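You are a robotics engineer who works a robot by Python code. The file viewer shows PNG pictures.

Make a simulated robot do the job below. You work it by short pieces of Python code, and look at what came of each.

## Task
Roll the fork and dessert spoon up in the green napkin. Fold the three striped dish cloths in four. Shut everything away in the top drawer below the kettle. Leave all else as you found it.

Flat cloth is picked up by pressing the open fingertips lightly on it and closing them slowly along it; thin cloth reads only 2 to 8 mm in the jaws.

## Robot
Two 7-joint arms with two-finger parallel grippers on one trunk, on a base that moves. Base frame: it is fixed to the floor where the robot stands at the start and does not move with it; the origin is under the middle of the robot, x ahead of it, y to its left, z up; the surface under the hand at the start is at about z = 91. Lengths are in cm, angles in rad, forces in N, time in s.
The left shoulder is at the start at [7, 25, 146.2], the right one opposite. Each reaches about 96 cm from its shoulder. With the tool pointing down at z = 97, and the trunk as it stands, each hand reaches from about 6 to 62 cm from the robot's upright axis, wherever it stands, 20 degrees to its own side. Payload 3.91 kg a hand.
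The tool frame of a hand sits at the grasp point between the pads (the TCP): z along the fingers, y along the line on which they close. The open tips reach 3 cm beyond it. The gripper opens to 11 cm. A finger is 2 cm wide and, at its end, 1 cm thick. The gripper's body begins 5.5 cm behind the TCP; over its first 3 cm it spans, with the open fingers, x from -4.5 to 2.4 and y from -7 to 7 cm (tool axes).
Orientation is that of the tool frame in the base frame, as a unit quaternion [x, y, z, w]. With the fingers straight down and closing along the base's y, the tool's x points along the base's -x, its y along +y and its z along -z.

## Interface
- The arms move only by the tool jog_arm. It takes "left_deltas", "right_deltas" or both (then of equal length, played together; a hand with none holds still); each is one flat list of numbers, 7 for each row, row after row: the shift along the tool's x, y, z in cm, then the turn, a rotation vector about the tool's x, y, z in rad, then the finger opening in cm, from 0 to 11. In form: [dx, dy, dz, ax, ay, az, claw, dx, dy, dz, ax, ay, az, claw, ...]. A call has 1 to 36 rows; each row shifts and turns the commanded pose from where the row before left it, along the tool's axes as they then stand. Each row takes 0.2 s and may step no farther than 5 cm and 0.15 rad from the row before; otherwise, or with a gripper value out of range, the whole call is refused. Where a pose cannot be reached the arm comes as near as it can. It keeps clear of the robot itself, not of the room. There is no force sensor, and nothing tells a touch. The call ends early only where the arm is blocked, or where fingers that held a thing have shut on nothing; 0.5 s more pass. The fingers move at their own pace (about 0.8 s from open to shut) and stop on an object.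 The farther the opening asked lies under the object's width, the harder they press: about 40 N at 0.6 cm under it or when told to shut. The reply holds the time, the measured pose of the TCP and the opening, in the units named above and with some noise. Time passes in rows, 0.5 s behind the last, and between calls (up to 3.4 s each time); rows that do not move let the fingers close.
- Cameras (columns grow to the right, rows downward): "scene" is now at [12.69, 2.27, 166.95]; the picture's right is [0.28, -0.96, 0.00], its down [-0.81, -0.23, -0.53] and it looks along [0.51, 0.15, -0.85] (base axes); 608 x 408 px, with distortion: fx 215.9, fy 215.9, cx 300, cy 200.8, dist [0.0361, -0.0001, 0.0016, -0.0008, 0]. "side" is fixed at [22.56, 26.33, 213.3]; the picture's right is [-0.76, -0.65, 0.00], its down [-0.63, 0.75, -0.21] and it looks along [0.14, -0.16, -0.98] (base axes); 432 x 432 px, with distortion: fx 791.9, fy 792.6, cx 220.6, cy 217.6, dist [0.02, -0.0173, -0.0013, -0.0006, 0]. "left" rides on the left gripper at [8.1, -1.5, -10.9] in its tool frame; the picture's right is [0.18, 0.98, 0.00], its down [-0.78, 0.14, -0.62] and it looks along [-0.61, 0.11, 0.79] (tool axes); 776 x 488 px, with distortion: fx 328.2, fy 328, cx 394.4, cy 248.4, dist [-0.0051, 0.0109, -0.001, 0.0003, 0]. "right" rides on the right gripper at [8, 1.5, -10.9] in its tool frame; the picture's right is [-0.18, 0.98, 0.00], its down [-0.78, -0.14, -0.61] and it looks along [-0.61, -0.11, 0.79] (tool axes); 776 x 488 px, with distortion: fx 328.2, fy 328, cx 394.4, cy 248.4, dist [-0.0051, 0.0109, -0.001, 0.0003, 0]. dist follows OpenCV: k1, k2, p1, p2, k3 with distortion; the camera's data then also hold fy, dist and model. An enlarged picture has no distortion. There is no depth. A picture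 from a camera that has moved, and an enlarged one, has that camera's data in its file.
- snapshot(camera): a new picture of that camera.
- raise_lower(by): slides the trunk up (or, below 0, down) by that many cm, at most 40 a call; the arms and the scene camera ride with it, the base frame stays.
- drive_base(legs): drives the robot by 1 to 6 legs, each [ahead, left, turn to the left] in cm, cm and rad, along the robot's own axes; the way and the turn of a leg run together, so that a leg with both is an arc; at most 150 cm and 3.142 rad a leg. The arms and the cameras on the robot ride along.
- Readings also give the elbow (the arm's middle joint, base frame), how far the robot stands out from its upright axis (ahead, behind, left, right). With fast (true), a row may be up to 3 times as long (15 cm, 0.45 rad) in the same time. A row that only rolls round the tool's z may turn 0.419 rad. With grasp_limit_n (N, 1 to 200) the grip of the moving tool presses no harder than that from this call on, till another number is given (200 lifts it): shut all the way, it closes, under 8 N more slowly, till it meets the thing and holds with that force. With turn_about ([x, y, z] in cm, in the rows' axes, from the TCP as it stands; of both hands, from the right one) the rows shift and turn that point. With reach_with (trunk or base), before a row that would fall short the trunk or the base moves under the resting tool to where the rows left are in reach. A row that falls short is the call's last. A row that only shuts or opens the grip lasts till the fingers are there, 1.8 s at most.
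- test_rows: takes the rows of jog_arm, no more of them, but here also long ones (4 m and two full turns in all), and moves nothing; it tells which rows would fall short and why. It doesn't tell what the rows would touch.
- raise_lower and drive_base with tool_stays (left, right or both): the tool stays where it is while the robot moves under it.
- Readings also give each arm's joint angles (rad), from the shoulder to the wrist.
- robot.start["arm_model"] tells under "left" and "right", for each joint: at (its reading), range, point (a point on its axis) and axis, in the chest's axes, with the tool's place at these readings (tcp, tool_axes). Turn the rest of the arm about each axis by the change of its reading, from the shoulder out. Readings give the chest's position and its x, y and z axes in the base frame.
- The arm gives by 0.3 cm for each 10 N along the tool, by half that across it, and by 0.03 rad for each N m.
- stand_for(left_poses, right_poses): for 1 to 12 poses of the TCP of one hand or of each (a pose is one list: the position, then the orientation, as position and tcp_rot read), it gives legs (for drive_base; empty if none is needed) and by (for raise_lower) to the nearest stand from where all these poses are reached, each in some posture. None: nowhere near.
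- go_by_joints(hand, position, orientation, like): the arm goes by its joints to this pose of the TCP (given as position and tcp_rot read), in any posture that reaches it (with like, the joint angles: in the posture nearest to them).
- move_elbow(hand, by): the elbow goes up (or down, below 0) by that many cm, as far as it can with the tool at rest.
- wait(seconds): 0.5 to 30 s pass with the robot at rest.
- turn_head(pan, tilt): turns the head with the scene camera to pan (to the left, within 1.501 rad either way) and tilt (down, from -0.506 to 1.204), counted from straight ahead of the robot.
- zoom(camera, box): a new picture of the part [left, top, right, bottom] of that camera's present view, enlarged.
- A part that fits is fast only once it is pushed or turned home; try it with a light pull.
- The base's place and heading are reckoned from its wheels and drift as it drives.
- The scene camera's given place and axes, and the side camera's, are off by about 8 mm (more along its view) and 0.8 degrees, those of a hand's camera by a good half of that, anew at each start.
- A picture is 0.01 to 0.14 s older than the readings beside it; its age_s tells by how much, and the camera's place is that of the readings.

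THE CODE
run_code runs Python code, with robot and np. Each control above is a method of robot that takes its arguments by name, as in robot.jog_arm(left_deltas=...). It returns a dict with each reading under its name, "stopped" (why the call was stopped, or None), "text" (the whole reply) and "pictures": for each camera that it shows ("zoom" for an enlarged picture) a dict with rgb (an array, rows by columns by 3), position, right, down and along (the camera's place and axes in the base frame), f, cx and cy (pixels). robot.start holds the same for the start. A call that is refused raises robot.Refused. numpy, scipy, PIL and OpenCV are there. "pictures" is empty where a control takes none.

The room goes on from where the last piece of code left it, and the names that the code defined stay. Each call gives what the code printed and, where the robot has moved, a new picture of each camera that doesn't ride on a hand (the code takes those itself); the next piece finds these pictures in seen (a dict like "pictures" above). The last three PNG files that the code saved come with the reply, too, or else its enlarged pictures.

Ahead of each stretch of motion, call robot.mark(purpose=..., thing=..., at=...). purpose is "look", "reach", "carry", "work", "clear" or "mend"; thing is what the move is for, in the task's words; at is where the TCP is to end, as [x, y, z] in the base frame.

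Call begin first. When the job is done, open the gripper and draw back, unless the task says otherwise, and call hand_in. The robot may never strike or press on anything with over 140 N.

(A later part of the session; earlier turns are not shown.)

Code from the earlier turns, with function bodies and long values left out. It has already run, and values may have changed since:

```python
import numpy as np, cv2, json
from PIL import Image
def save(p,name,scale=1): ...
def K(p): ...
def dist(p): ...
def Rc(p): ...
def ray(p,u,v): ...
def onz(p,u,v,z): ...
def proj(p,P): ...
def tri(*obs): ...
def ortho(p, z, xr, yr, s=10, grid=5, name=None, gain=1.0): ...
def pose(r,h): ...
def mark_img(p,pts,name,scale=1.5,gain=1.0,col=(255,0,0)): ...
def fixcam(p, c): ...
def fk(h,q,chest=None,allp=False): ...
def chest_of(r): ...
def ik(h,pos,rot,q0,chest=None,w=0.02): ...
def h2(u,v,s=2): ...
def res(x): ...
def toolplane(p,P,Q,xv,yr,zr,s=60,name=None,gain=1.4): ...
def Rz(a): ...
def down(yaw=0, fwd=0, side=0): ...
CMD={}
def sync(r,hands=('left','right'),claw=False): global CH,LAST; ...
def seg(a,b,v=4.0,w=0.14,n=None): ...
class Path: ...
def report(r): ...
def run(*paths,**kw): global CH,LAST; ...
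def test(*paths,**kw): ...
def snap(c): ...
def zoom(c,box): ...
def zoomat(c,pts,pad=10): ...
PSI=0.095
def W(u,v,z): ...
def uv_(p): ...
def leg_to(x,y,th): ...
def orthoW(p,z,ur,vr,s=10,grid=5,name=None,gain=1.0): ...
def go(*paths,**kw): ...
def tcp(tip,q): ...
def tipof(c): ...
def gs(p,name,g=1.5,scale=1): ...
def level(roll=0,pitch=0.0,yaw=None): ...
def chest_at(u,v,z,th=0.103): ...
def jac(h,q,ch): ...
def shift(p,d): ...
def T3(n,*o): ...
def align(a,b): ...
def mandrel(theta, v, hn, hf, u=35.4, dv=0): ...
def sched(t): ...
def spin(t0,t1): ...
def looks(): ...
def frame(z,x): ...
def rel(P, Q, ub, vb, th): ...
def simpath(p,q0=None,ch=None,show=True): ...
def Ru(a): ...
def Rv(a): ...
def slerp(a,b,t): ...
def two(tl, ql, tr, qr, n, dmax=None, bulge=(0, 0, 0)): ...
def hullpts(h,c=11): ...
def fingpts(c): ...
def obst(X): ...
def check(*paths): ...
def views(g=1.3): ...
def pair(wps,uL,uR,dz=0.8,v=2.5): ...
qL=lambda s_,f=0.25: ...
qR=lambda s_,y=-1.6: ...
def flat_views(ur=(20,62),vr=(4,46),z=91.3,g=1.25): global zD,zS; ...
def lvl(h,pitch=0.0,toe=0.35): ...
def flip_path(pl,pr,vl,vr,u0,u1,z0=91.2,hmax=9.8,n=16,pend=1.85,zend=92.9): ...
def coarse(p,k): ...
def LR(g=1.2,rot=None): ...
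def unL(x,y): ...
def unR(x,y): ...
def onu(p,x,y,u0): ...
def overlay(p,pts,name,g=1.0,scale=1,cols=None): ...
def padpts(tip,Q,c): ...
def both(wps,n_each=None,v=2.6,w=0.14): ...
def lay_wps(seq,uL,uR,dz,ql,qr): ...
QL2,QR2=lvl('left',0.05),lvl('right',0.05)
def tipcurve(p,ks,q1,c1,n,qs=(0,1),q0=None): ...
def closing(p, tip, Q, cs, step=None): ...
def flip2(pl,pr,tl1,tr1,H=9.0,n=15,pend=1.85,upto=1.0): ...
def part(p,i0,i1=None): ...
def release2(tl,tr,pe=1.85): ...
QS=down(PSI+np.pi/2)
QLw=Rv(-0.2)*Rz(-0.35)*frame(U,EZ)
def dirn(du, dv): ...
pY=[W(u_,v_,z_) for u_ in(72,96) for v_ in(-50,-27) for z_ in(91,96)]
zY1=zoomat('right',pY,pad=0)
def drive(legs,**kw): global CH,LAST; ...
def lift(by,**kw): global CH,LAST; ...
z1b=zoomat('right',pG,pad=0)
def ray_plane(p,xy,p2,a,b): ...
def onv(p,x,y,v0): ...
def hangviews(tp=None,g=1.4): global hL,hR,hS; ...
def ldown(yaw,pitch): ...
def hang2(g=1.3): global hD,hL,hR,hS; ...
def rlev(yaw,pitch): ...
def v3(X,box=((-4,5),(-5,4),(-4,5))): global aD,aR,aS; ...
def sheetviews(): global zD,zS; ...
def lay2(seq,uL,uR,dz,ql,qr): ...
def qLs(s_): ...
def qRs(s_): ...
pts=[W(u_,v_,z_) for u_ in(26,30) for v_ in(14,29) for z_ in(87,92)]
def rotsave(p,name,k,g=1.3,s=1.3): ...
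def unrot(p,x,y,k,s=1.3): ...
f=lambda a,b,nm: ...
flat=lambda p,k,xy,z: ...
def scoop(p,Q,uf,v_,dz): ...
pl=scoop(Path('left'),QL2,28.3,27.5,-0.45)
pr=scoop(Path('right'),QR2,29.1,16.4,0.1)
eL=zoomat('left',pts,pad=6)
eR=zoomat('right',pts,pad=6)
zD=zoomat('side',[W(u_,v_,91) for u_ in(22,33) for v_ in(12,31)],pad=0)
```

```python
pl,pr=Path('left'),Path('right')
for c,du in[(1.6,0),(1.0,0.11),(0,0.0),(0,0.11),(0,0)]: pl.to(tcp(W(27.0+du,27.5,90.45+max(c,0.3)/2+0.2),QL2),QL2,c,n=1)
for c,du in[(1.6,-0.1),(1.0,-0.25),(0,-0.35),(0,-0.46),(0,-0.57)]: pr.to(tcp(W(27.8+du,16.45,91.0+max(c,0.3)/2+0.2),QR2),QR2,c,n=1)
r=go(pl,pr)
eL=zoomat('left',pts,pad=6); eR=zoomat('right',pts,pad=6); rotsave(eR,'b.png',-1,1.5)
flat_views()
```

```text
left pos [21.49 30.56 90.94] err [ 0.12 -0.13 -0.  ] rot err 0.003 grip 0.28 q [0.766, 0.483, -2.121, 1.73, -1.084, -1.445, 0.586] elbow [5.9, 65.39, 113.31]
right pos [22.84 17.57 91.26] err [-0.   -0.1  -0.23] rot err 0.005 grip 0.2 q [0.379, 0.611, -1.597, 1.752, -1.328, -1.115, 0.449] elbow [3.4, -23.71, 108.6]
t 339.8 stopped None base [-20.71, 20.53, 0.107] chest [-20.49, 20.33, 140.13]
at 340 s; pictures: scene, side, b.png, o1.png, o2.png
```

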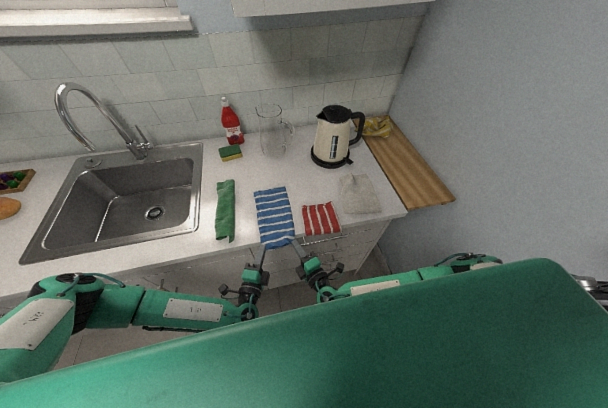

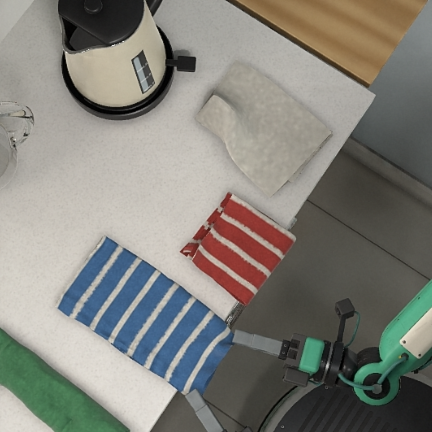

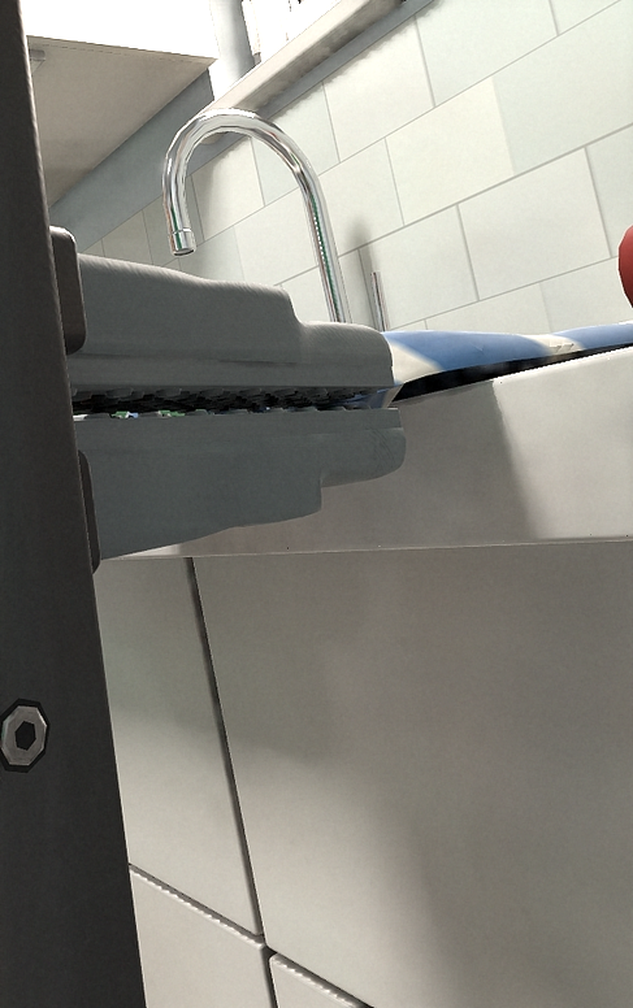

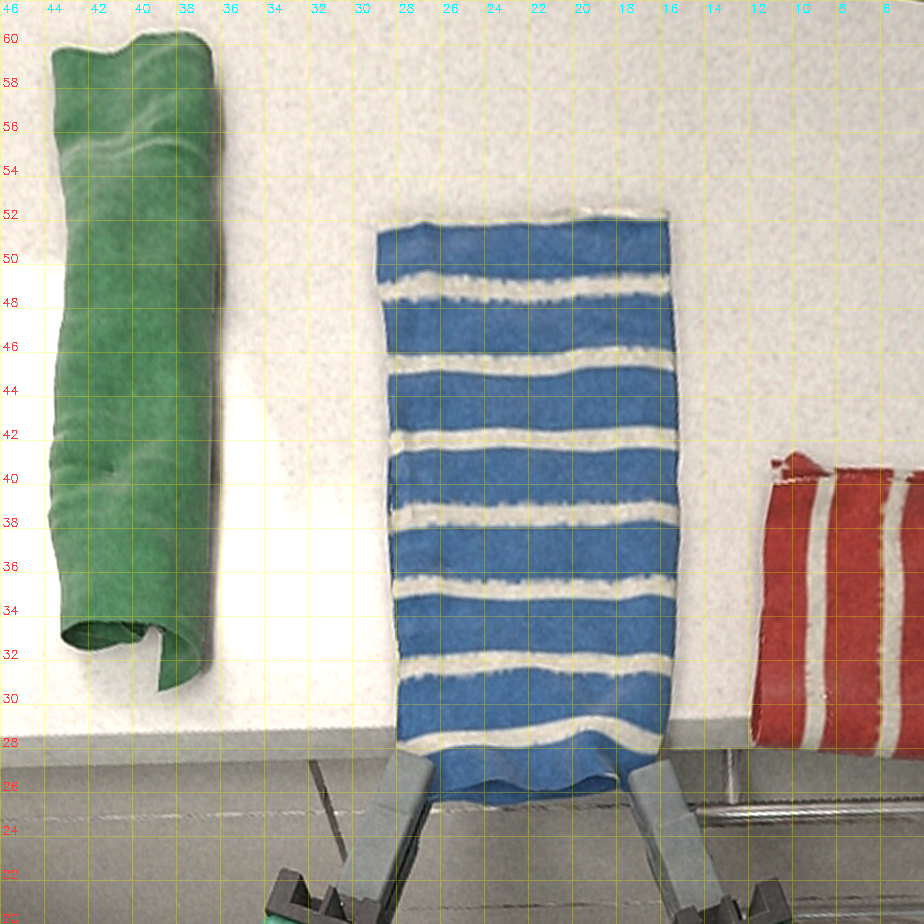

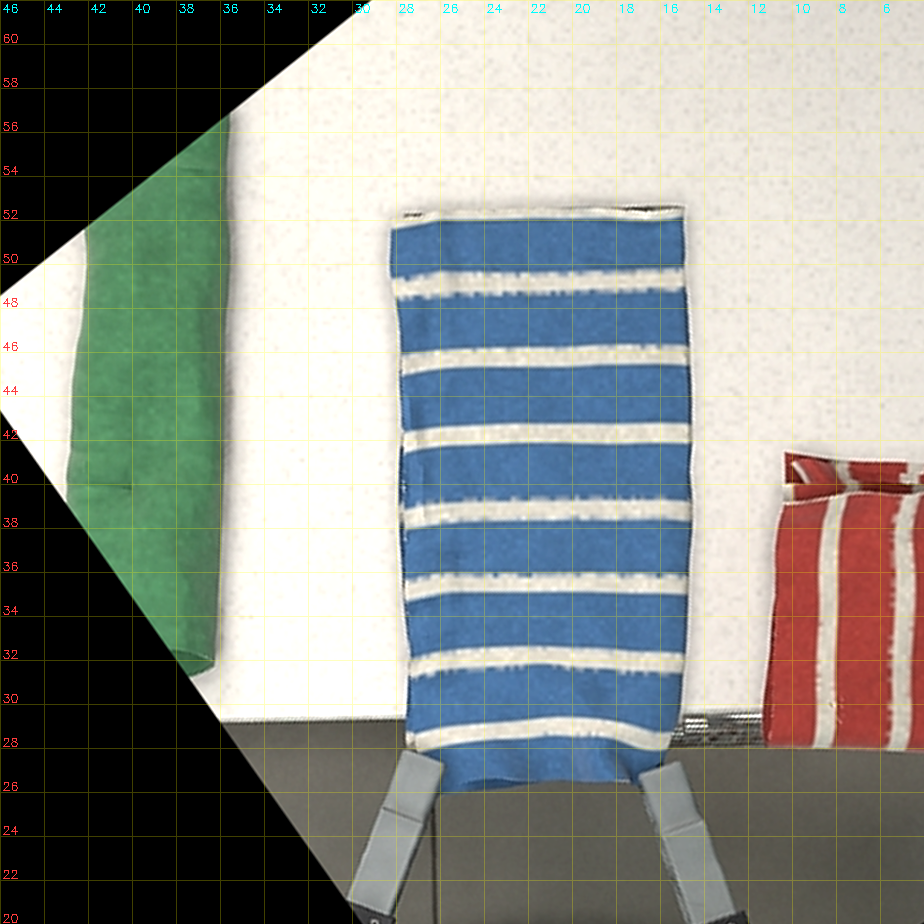

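```python
tl1,tr1=W(49.5,27.5,92.7),W(50.8,15.6,93.0)
pl,pr=flip2(Path('left'),Path('right'),tl1,tr1,H=9.2,upto=0.95)
simpath(pl); check(pl,pr)
robot.mark(purpose='work',thing='blue striped dish cloth',at=list(pl.end[0]))
r=go(pl,pr)
print(uv_(tipof(CMD['left'])),uv_(tipof(CMD['right'])))
flat_views(); LR(rot=1)
```

```text
[ 0.82  0.53 -2.1   1.85 -0.94 -1.37  0.55] e0.0 elbow [ 13.  66. 115.] wrist [ 7. 35. 96.]
[ 1.05  0.61 -2.01  2.04 -0.34 -1.13  0.42] e0.0 elbow [ 17.  69. 123.] wrist [ 14.  35. 108.]
[ 1.37  0.6  -1.99  1.99  0.44 -0.85  0.23] e0.0 elbow [ 21.  68. 132.] wrist [ 25.  35. 117.]
[ 1.47  0.5  -2.    1.67  1.31 -0.7  -0.33] e0.0 elbow [ 23.  65. 136.] wrist [ 37.  35. 119.]
[ 1.33  0.38 -1.85  1.25  1.77 -0.92 -0.81] e0.0 elbow [ 24.  60. 131.] wrist [ 47.  35. 116.]
[ 1.26  0.24 -1.77  0.88  1.94 -1.15 -1.03] e0.0 elbow [ 25.  55. 128.] wrist [ 53.  35. 113.]
left {'counter': 7.7}
right {'kettle': 7.3}
between 8.5
left pos [46.36 33.02 95.94] err [ 0.12 -0.04 -0.02] rot err 0.001 grip 0.28 q [1.306, 0.239, -1.864, 0.918, 2.023, -1.094, -1.028] elbow [20.31, 57.41, 129.4]
right pos [48.88 19.21 95.97] err [ 0.02 -0.13 -0.29] rot err 0.006 grip 0.2 q [1.101, 0.274, -1.367, 0.887, 1.59, -1.321, -1.012] elbow [24.51, -9.11, 123.0]
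t 344.0 stopped None base [-20.71, 20.53, 0.107] chest [-20.16, 20.38, 140.23]
[48.58333333 27.5        93.2       ] [49.88333333 15.6425     93.5       ]
at 344 s; pictures: scene, side, o1.png, o2.png, LR.png
```

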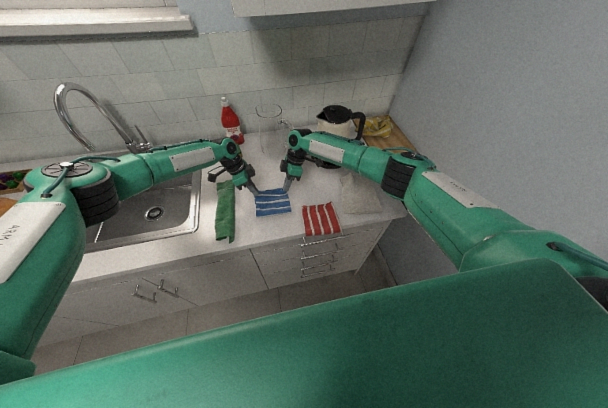

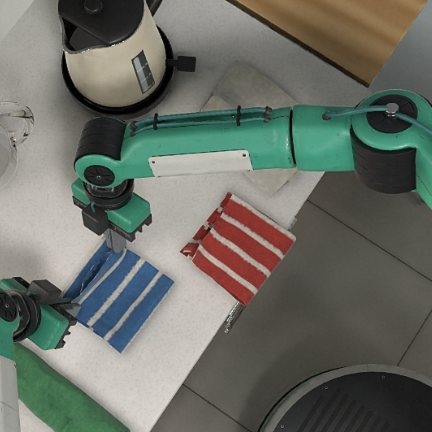

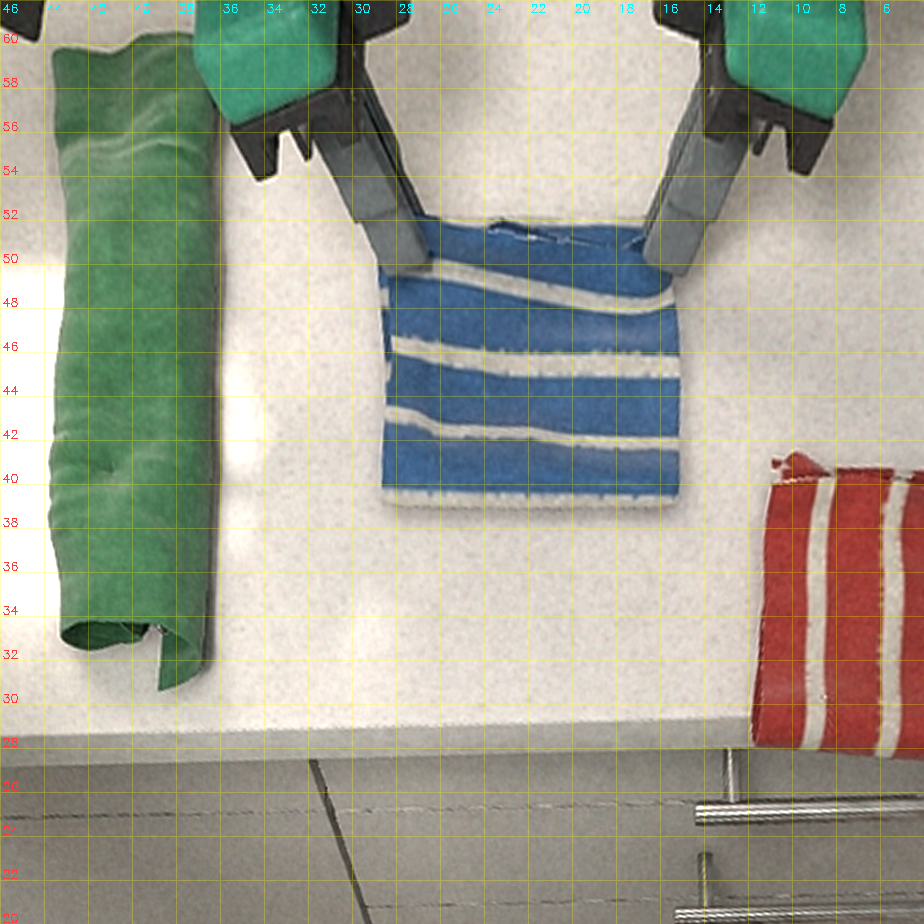

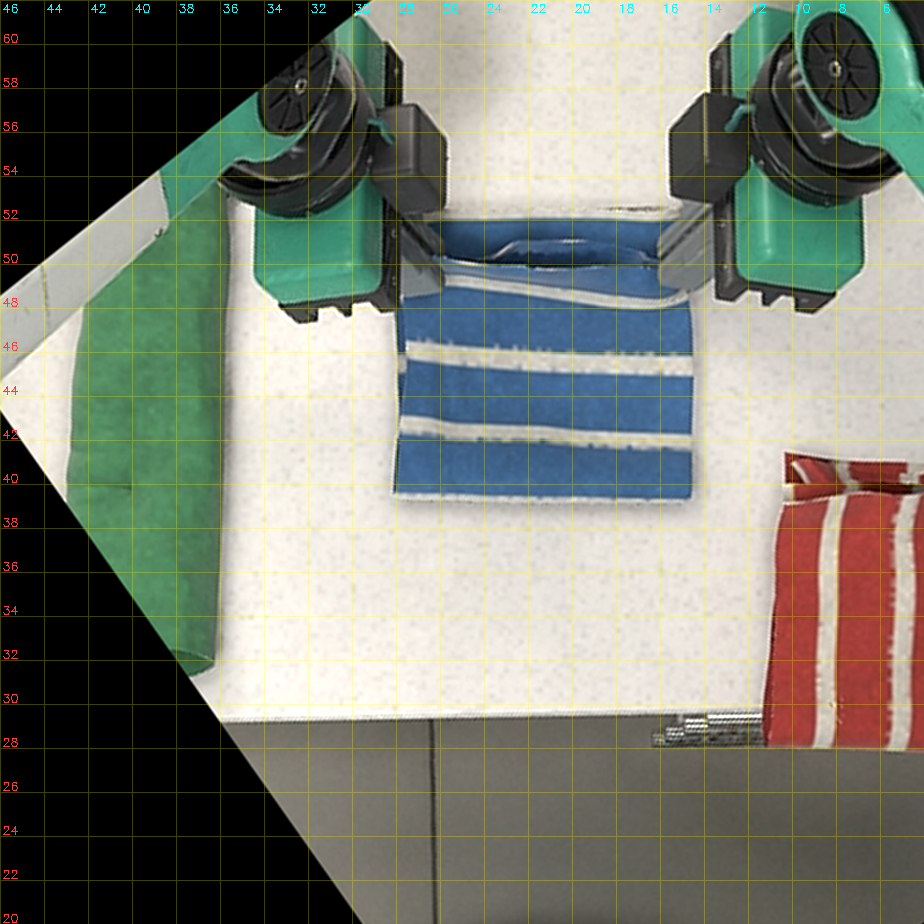

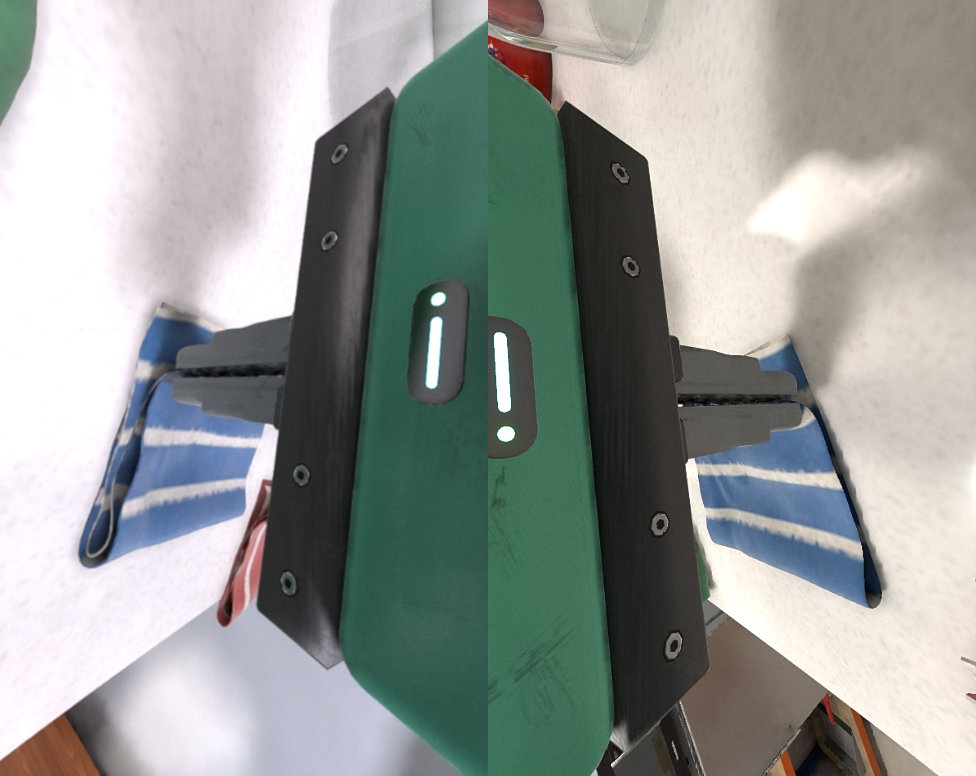

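```python
pl,pr=release2(W(48.9,27.5,92.6),W(50.7,15.6,93.0))
tipcurve(pr,[tipof(pr.end),W(50.5,16.3,97.0),W(46.0,18.0,95.0)],QS,7.0,6,qs=(0.15,1))
tipcurve(pl,[tipof(pl.end),W(49,34,100),W(40,38,105),W(27,38,108)],QLw,4,21,qs=(0.05,1))
check(pl,pr); simpath(pl)
robot.mark(purpose='clear',thing='blue striped dish cloth',at=list(pr.end[0]))
FL=pl
r=go(part(pl,0,12),pr)
flat_views(); LR(rot=1)
```

```text
left {'counter': 6.6}
right {'kettle': 5.5, 'counter': 7.0}
between 6.3
[ 1.27  0.18 -1.84  0.76  2.07 -1.2  -1.1 ] e0.0 elbow [ 26.  53. 128.] wrist [ 55.  35. 112.]
[ 1.31  0.16 -1.83  0.73  2.09 -1.25 -1.11] e0.0 elbow [ 26.  52. 129.] wrist [ 56.  35. 115.]
[ 1.54  0.38 -2.04  1.33  1.63 -0.99 -0.88] e0.0 elbow [ 26.  61. 138.] wrist [ 47.  35. 122.]
[ 1.68  0.47 -2.24  1.9   0.73 -1.11 -0.41] e0.0 elbow [ 24.  64. 143.] wrist [ 31.  35. 121.]
[ 1.62  0.4  -2.53  2.18 -0.03 -1.63 -0.3 ] e0.0 elbow [ 25.  62. 141.] wrist [ 16.  38. 114.]
[ 1.3   0.6  -2.57  2.16 -0.99 -1.81 -0.88] e0.0 elbow [ 20.  69. 130.] wrist [  8.  44. 105.]
[ 1.26  0.64 -2.57  2.13 -1.16 -1.78 -0.98] e0.0 elbow [ 18.  71. 129.] wrist [  7.  46. 104.]
left pos [ 44.41  38.97 103.55] err [ 0.02 -0.05 -0.03] rot err 0.006 grip 3.86 q [1.609, 0.391, -2.121, 1.463, 1.487, -0.935, -0.775] elbow [19.5, 63.4, 140.98]
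right pos [44.02 22.13 97.82] err [-0.07 -0.15 -0.18] rot err 0.005 grip 6.98 q [1.197, 0.281, -1.599, 1.244, 1.265, -1.333, -0.552] elbow [25.81, -9.18, 126.39]
t 347.6 stopped None base [-20.71, 20.53, 0.107] chest [-20.18, 20.41, 140.58]
at 348 s; pictures: scene, side, o1.png, o2.png, LR.png
```

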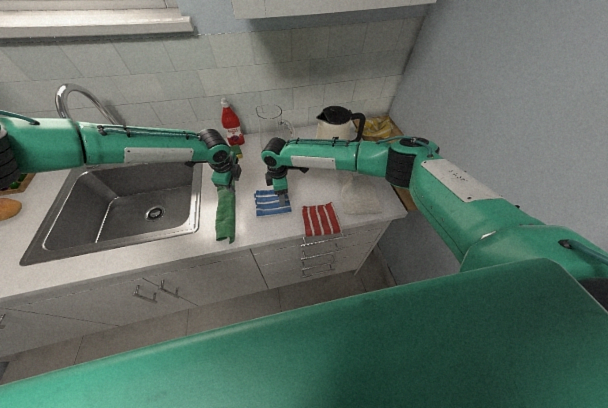

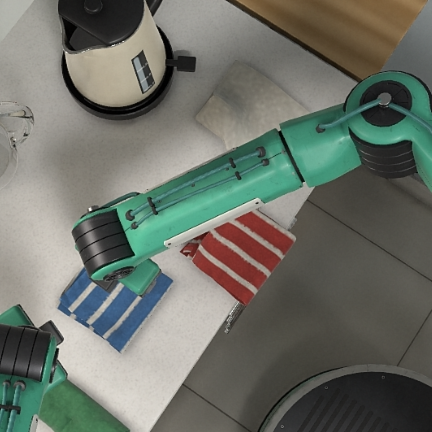

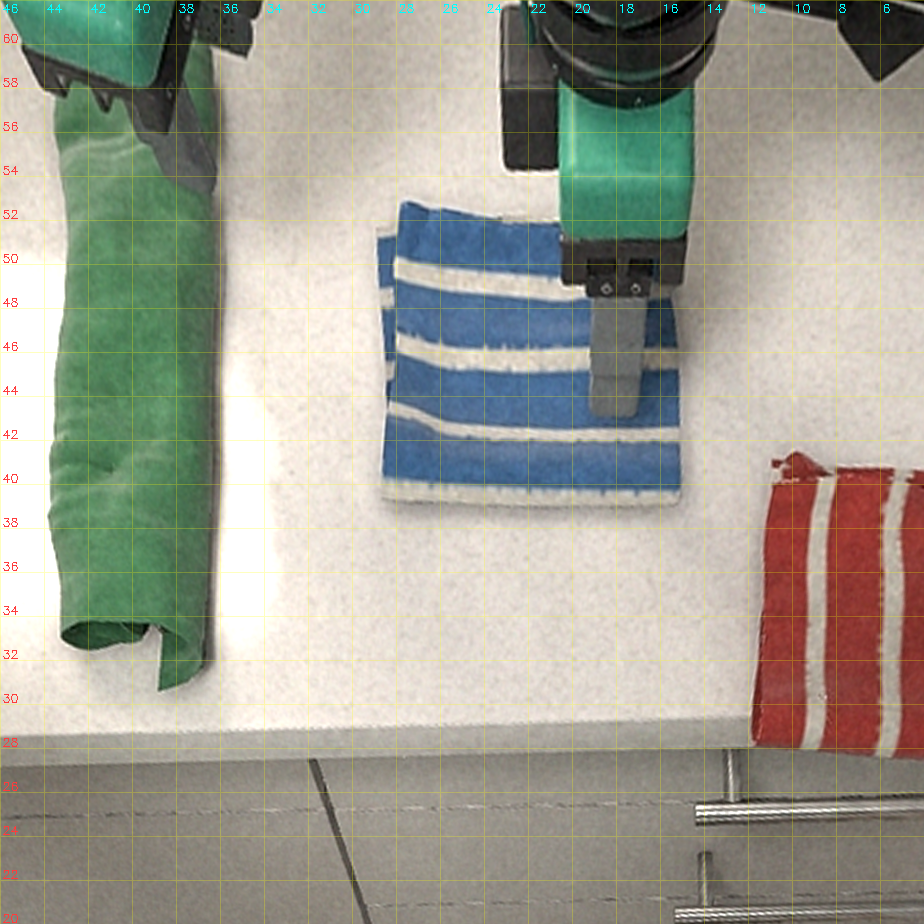

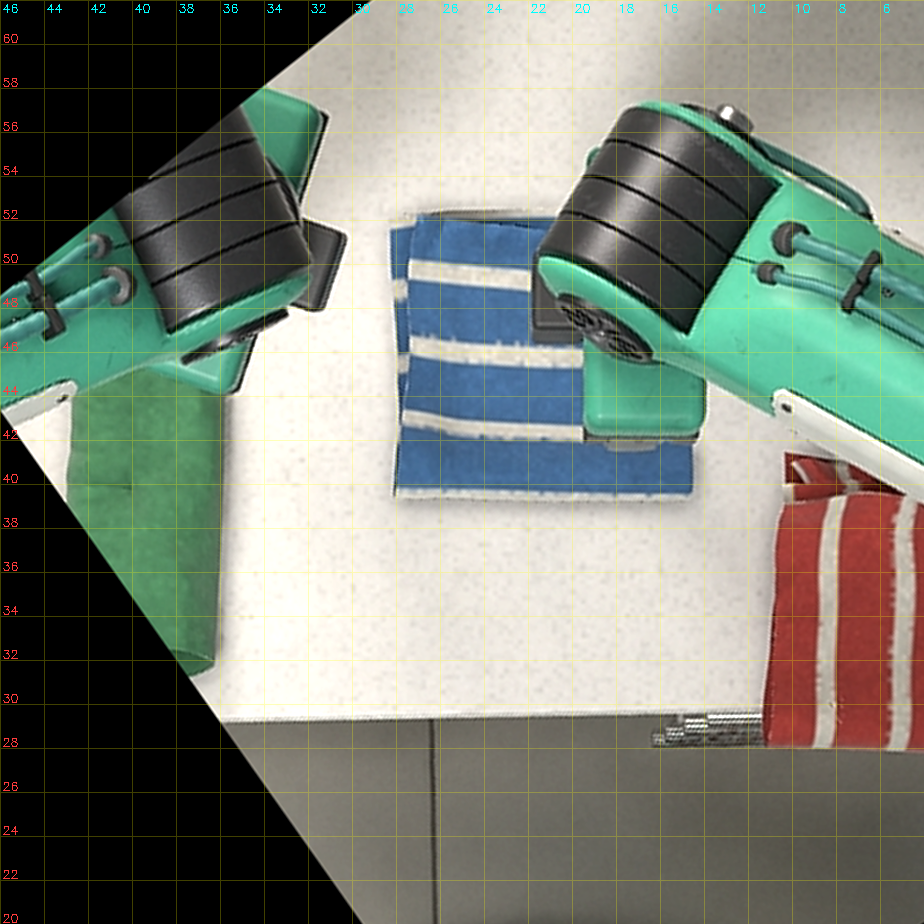

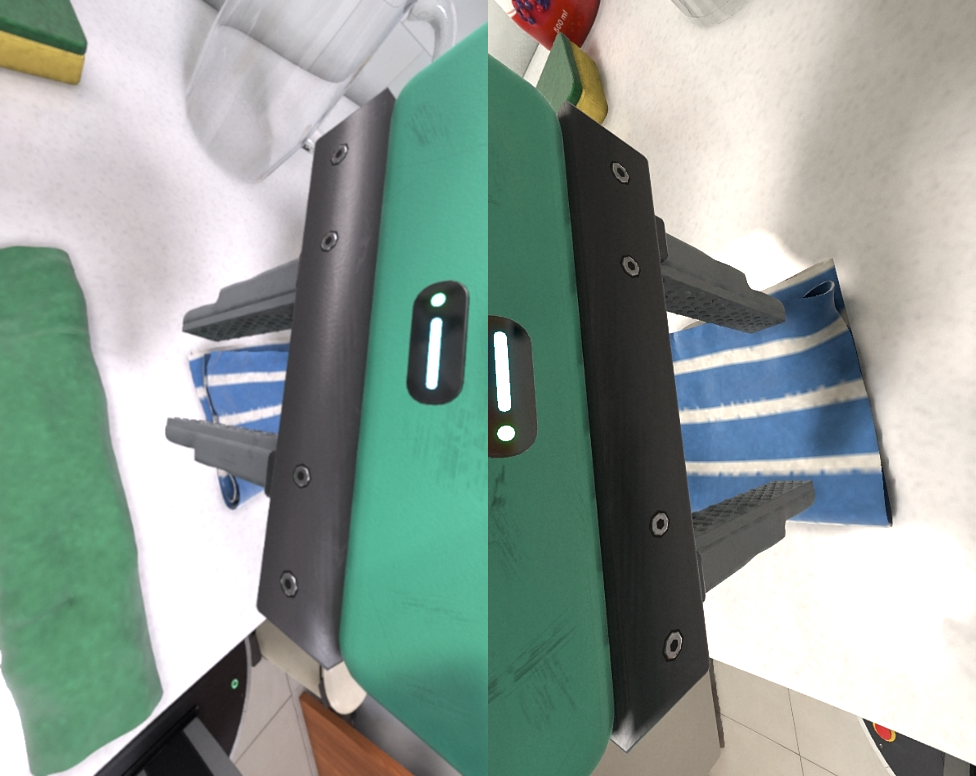

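```python
pl=Path('left'); tipcurve(pl,[tipof(pl.end),W(38,38.5,109),W(27,38,119)],QLw,4,16)
FL=pl; simpath(pl)
s0=W(46.0,18.0,91.72)
pr=Path('right').to(tcp(s0+W(0,0,1.0),QS),QS,7.0,v=1.2).to(tcp(s0,QS),QS,7.0,v=0.5)
robot.mark(purpose='reach',thing='blue striped dish cloth',at=list(pr.end[0]))
r=go(part(FL,0,4),pr)
```

```text
[ 1.65  0.41 -2.17  1.58  1.31 -0.93 -0.67] e0.0 elbow [ 25.  62. 142.] wrist [ 41.  35. 123.]
[ 1.73  0.46 -2.26  1.91  0.79 -1.08 -0.4 ] e0.0 elbow [ 24.  64. 145.] wrist [ 31.  35. 123.]
[ 1.75  0.46 -2.38  2.15  0.36 -1.36 -0.29] e0.0 elbow [ 24.  64. 146.] wrist [ 22.  36. 121.]
[ 1.74  0.4  -2.56  2.31 -0.01 -1.68 -0.3 ] e0.0 elbow [ 25.  62. 145.] wrist [ 14.  38. 119.]
[ 1.58  0.56 -2.57  2.38 -0.56 -1.84 -0.72] e0.0 elbow [ 22.  68. 139.] wrist [  9.  42. 116.]
[ 1.48  0.75 -2.57  2.4  -1.08 -1.71 -1.09] e0.0 elbow [ 18.  74. 136.] wrist [  7.  46. 115.]
[ 1.48  0.75 -2.57  2.4  -1.08 -1.71 -1.09] e0.0 elbow [ 18.  74. 136.] wrist [  7.  46. 115.]
left pos [ 37.68  40.64 107.31] err [ 0.01 -0.04  0.01] rot err 0.009 grip 3.86 q [1.677, 0.501, -2.185, 1.925, 0.78, -1.141, -0.445] elbow [17.32, 67.3, 143.0]
right pos [44.05 22.16 94.77] err [-0.04 -0.12  0.05] rot err 0.005 grip 6.97 q [1.162, 0.26, -1.609, 1.189, 1.241, -1.29, -0.574] elbow [25.31, -8.39, 124.7]
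t 348.9 stopped None base [-20.71, 20.53, 0.107] chest [-20.28, 20.39, 140.34]
at 349 s; pictures: scene, side
```

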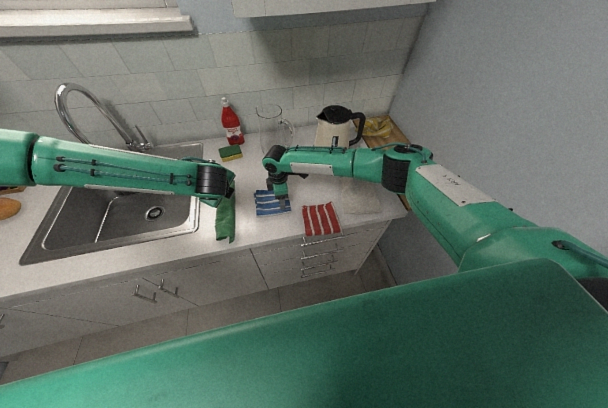

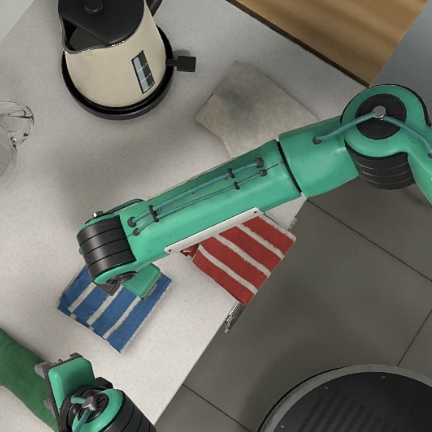

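```python
s1=W(49.9,0.9,91.75)
pr=Path('right'); tipcurve(pr,[s0,W(48.8,17.0,91.74),W(49.9,13.5,91.75),s1],QS,7.0,12)
check(pr); simpath(pr)
robot.mark(purpose='carry',thing='blue striped dish cloth',at=list(pr.end[0]))
r=go(part(FL,4),pr)
flat_views(ur=(24,64),vr=(-12,30))
zY2=zoomat('scene',pY,pad=0); gs(zY2,'b.png',1.8,1.6)
```

```text
right {'kettle': 5.4, 'bag': 6.7}
[ 1.16  0.22 -1.6   1.08  1.27 -1.29 -0.65] e0.0 elbow [ 25.  -9. 125.] wrist [ 48.  18. 114.]
[ 1.17  0.23 -1.59  1.03  1.28 -1.28 -0.72] e0.0 elbow [ 25. -10. 125.] wrist [ 50.  15. 114.]
[ 1.17  0.29 -1.58  1.05  1.29 -1.27 -0.76] e0.0 elbow [ 24. -12. 125.] wrist [ 50.  12. 114.]
[ 1.17  0.35 -1.58  1.08  1.3  -1.27 -0.79] e0.0 elbow [ 24. -14. 125.] wrist [ 50.   9. 114.]
[ 1.17  0.41 -1.58  1.1   1.31 -1.26 -0.82] e0.0 elbow [ 23. -17. 126.] wrist [ 50.   6. 114.]
[ 1.17  0.47 -1.57  1.13  1.31 -1.25 -0.86] e0.0 elbow [ 22. -19. 126.] wrist [ 50.   3. 114.]
[ 1.16  0.5  -1.57  1.14  1.32 -1.25 -0.88] e0.0 elbow [ 22. -20. 126.] wrist [ 50.   1. 114.]
left pos [ 20.51  41.09 118.36] err [ 0.08 -0.06 -0.08] rot err 0.006 grip 3.86 q [1.257, 0.904, -2.292, 2.396, -1.157, -1.515, -1.197] elbow [4.39, 78.78, 131.4]
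right pos [49.51  5.6  94.84] err [-0.08 -0.03  0.09] rot err 0.008 grip 6.97 q [1.161, 0.511, -1.574, 1.161, 1.309, -1.236, -0.864] elbow [23.31, -18.11, 126.39]
t 352.6 stopped None base [-20.71, 20.53, 0.107] chest [-20.43, 20.45, 140.69]
at 353 s; pictures: scene, side, o1.png, o2.png, b.png
```

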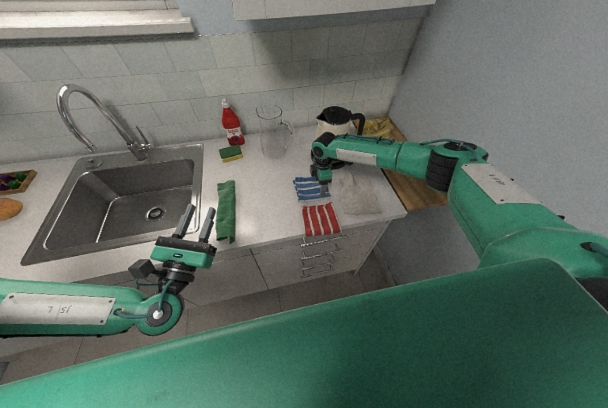

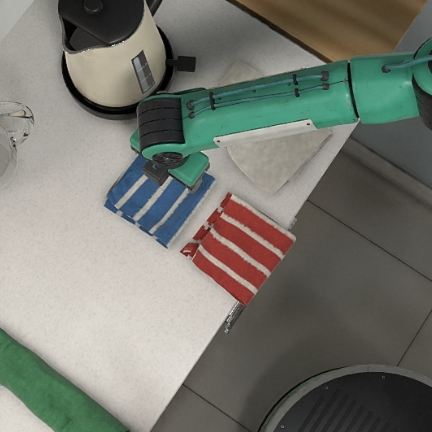

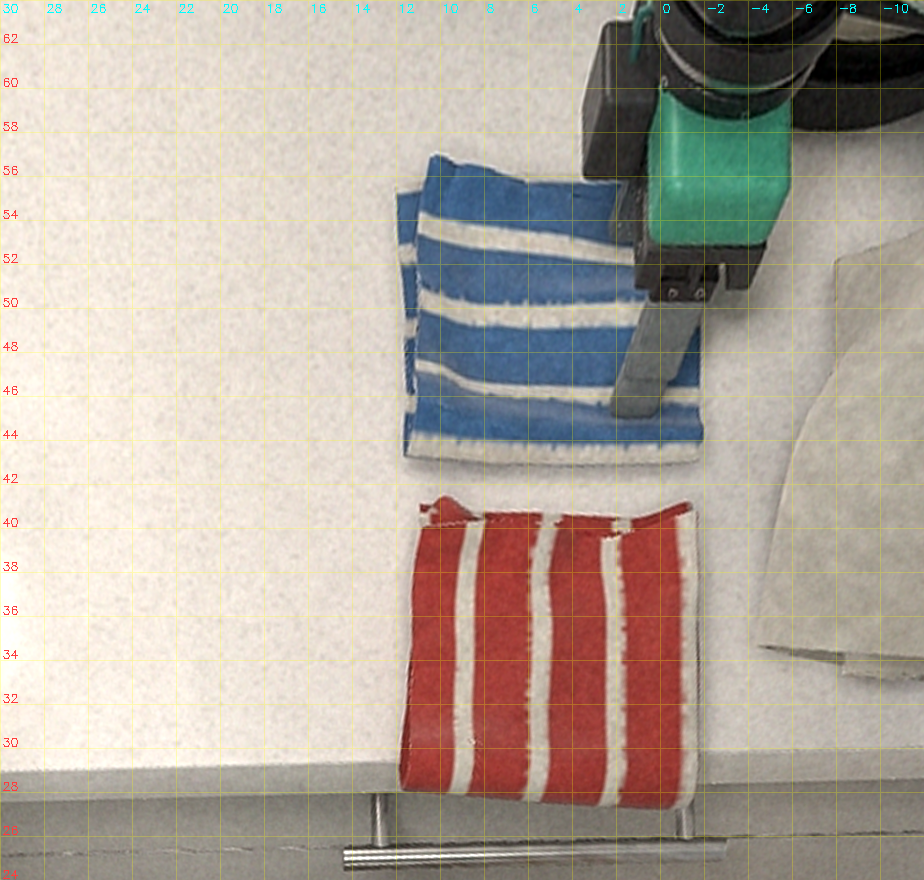

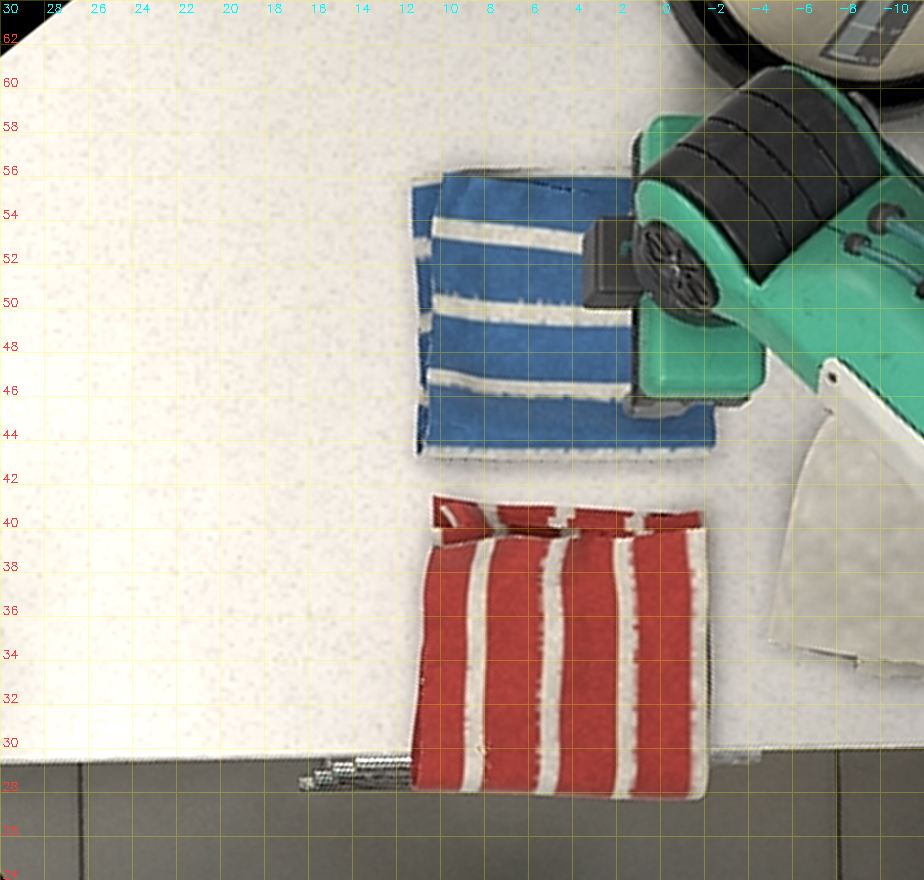

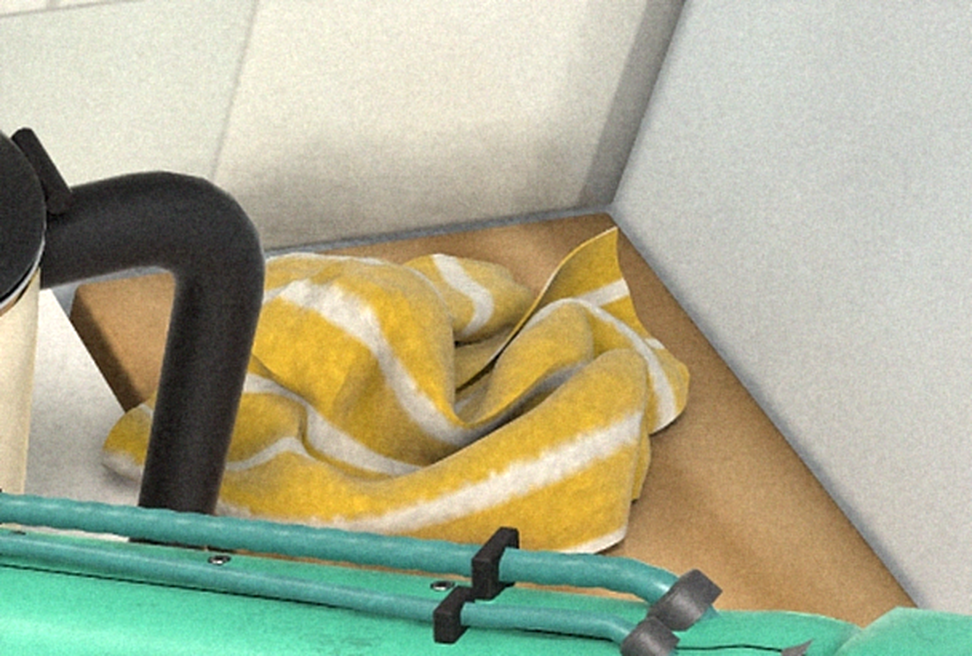

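```python
def crop(p,box,name,g=1.3,s=3):
    a=np.clip(p['rgb'][box[1]:box[3],box[0]:box[2]]*g,0,255).astype(np.uint8); im=Image.fromarray(a); im.resize((im.width*s,im.height*s),Image.LANCZOS).save(name)
crop(zY1,(180,110,500,487),'a.png',1.7,3)
crop(z1b,(600,200,776,487),'b.png',1.5,3)
T3('hem corner',(zY1,*h2(601,291,1.4)),(z1b,*h2(872,490,1.4)))
T3('hem corner s',(zY2,*h2(625,540,1.6)),(z1b,*h2(872,490,1.4)))
T3('stripe end',(zY1,*h2(497,286,1.4)),(z1b,*h2(940,597,1.4)))
T3('stripe end s',(zY2,*h2(641,425,1.6)),(z1b,*h2(940,597,1.4)))
T3('hem left',(zY1,*h2(644,378,1.4)),(z1b,*h2(990,381,1.4)))
T3('far corner',(zY1,*h2(283,233,1.4)),(zY2,*h2(616,228,1.6)))
```

```text
hem corner [ 75.3 -41.7  91.8] [0.1, 0.1]
hem corner s [ 76.2 -42.1  90.4] [0.51, 0.51]
stripe end [ 77.8 -42.4  94.2] [0.07, 0.07]
stripe end s [ 77.4 -42.2  93.9] [0.44, 0.44]
hem left [ 75.7 -38.2  91.1] [0.22, 0.22]
far corner [ 87.9 -45.9  94.1] [0.5, 0.5]
at 353 s; pictures: a.png, b.png
```

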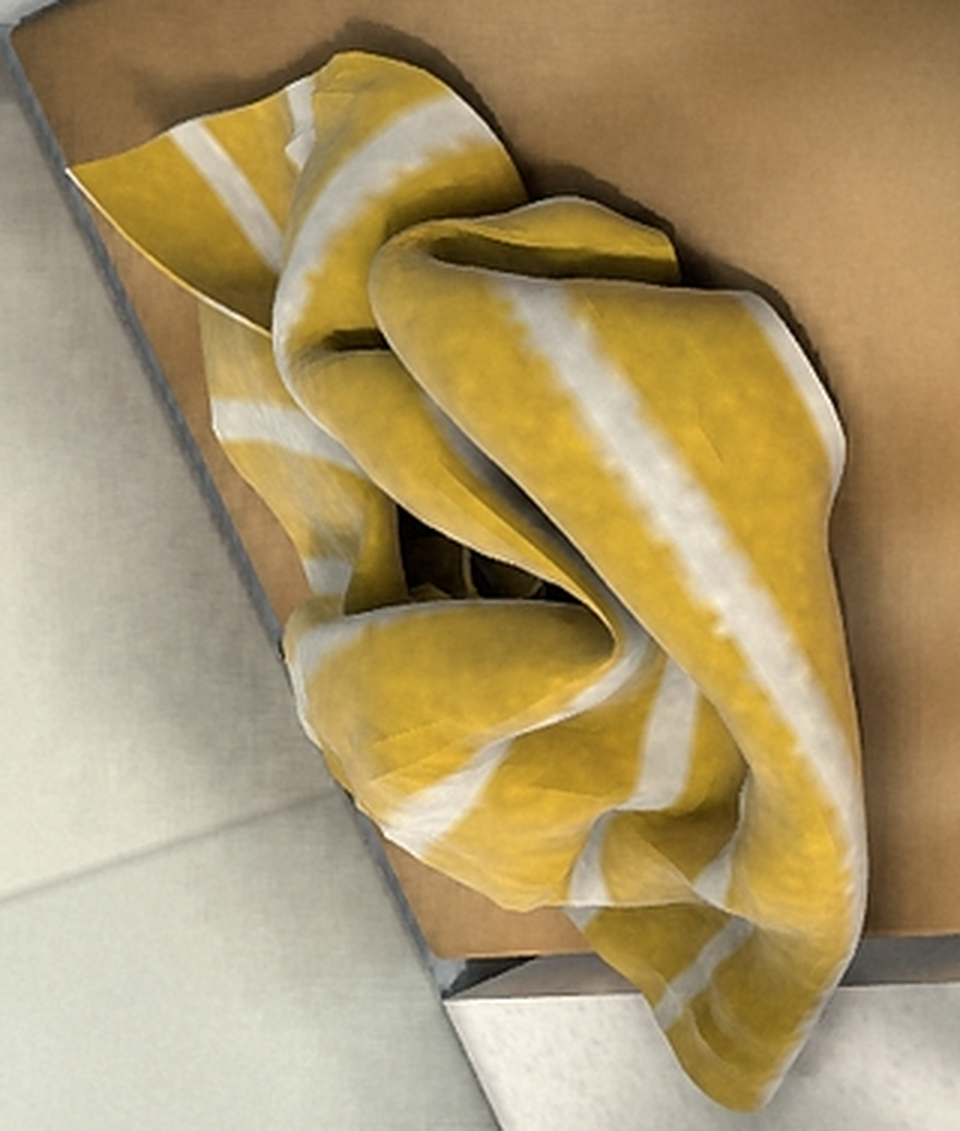

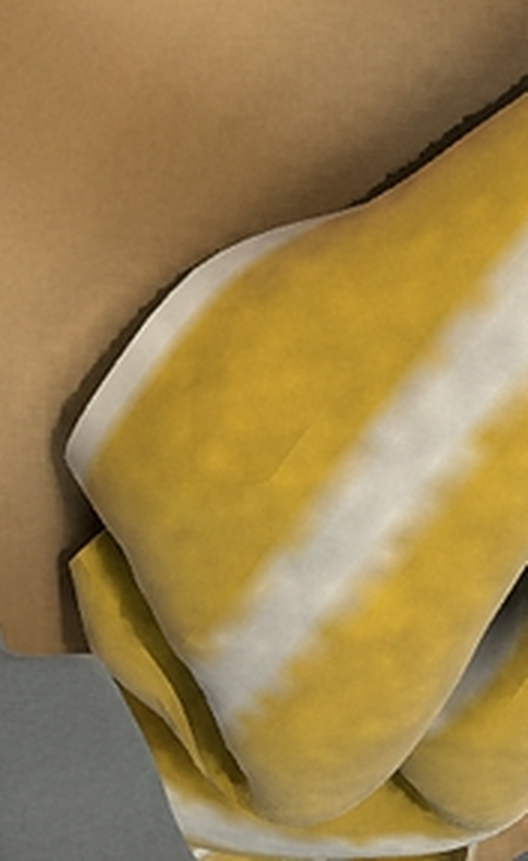

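```python
QY=down(PSI-0.3,fwd=0.78)
pr=Path('right').to(tcp(s1+W(0,0,1.0),QS),QS,7.0,n=1)
tipcurve(pr,[tipof(pr.end),s1+W(-0.7,-0.7,5),W(46,-10,102.5),W(49,-27,103),W(55.3,-39.7,99.8)],QY,4.8,17,qs=(0.08,1))
print((QS.inv()*QY).magnitude()); test(pr); o=simpath(pr); check(pr)
p2=Path('right'); p2.L=[(pr.end[0]+W(a,0,0),QY,4.8) for a in np.linspace(0,17.7,8)]+[(tcp(W(78.3,-41.3,92.8),QY),QY,4.8)]; check(p2)
p3=Path('right',pr.L[-1]); p3.to(tcp(W(78.3-17.7,-41.3,92.8),QY),QY,4.5); simpath(p3,q0=o[-1][0])
zk=zoomat('scene',[W(u_,v_,z_) for u_ in(60,76) for v_ in(-30,-10) for z_ in(95,115)],pad=0); gs(zk,'a.png',1.5,1.5)
zk2=zoomat('side',[W(u_,v_,z_) for u_ in(58,76) for v_ in(-30,-5) for z_ in(95,115)],pad=0); gs(zk2,'b.png',1.5,1.5)
```

```text
1.9794214158470447
every row is in reach
[ 1.17  0.5  -1.57  1.15  1.32 -1.26 -0.88] e0.0 elbow [ 22. -20. 127.] wrist [ 50.   1. 115.]
[ 1.22  0.7  -1.52  1.42  1.31 -1.27 -0.63] e0.0 elbow [ 19. -27. 130.] wrist [ 46.  -3. 121.]
[ 1.17  0.96 -1.46  1.63  1.24 -1.13 -0.33] e0.0 elbow [ 11. -34. 131.] wrist [ 41. -13. 124.]
[ 1.1   1.11 -1.41  1.64  1.17 -0.93 -0.08] e0.0 elbow [  6. -38. 132.] wrist [ 38. -21. 123.]
[ 1.04  1.18 -1.36  1.55  1.09 -0.76  0.2 ] e0.0 elbow [  4. -39. 132.] wrist [ 37. -28. 121.]
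[ 0.96  1.15 -1.3   1.37  0.94 -0.62  0.55] e0.0 elbow [  4. -38. 131.] wrist [ 38. -33. 118.]
[ 0.92  1.06 -1.24  1.17  0.83 -0.55  0.78] e0.0 elbow [  6. -37. 128.] wrist [ 41. -35. 115.]
right {'wall': 5.9, 'kettle': 5.4, 'bag': 7.7}
right {'wall': 4.3, 'kettle': 2.8, 'counter': 2.9}
[ 0.93  0.99 -1.26  1.04  0.88 -0.5   0.7 ] e0.0 elbow [  8. -35. 127.] wrist [ 42. -36. 113.]
[ 0.94  0.9  -1.27  0.87  0.97 -0.44  0.58] e0.0 elbow [ 10. -33. 126.] wrist [ 44. -36. 111.]
[ 0.94  0.79 -1.25  0.67  1.13 -0.39  0.37] e0.0 elbow [ 13. -30. 124.] wrist [ 46. -37. 108.]
[ 0.94  0.79 -1.25  0.67  1.13 -0.39  0.37] e0.0 elbow [ 13. -30. 124.] wrist [ 46. -37. 108.]
at 353 s; pictures: scene, side, a.png, b.png
```

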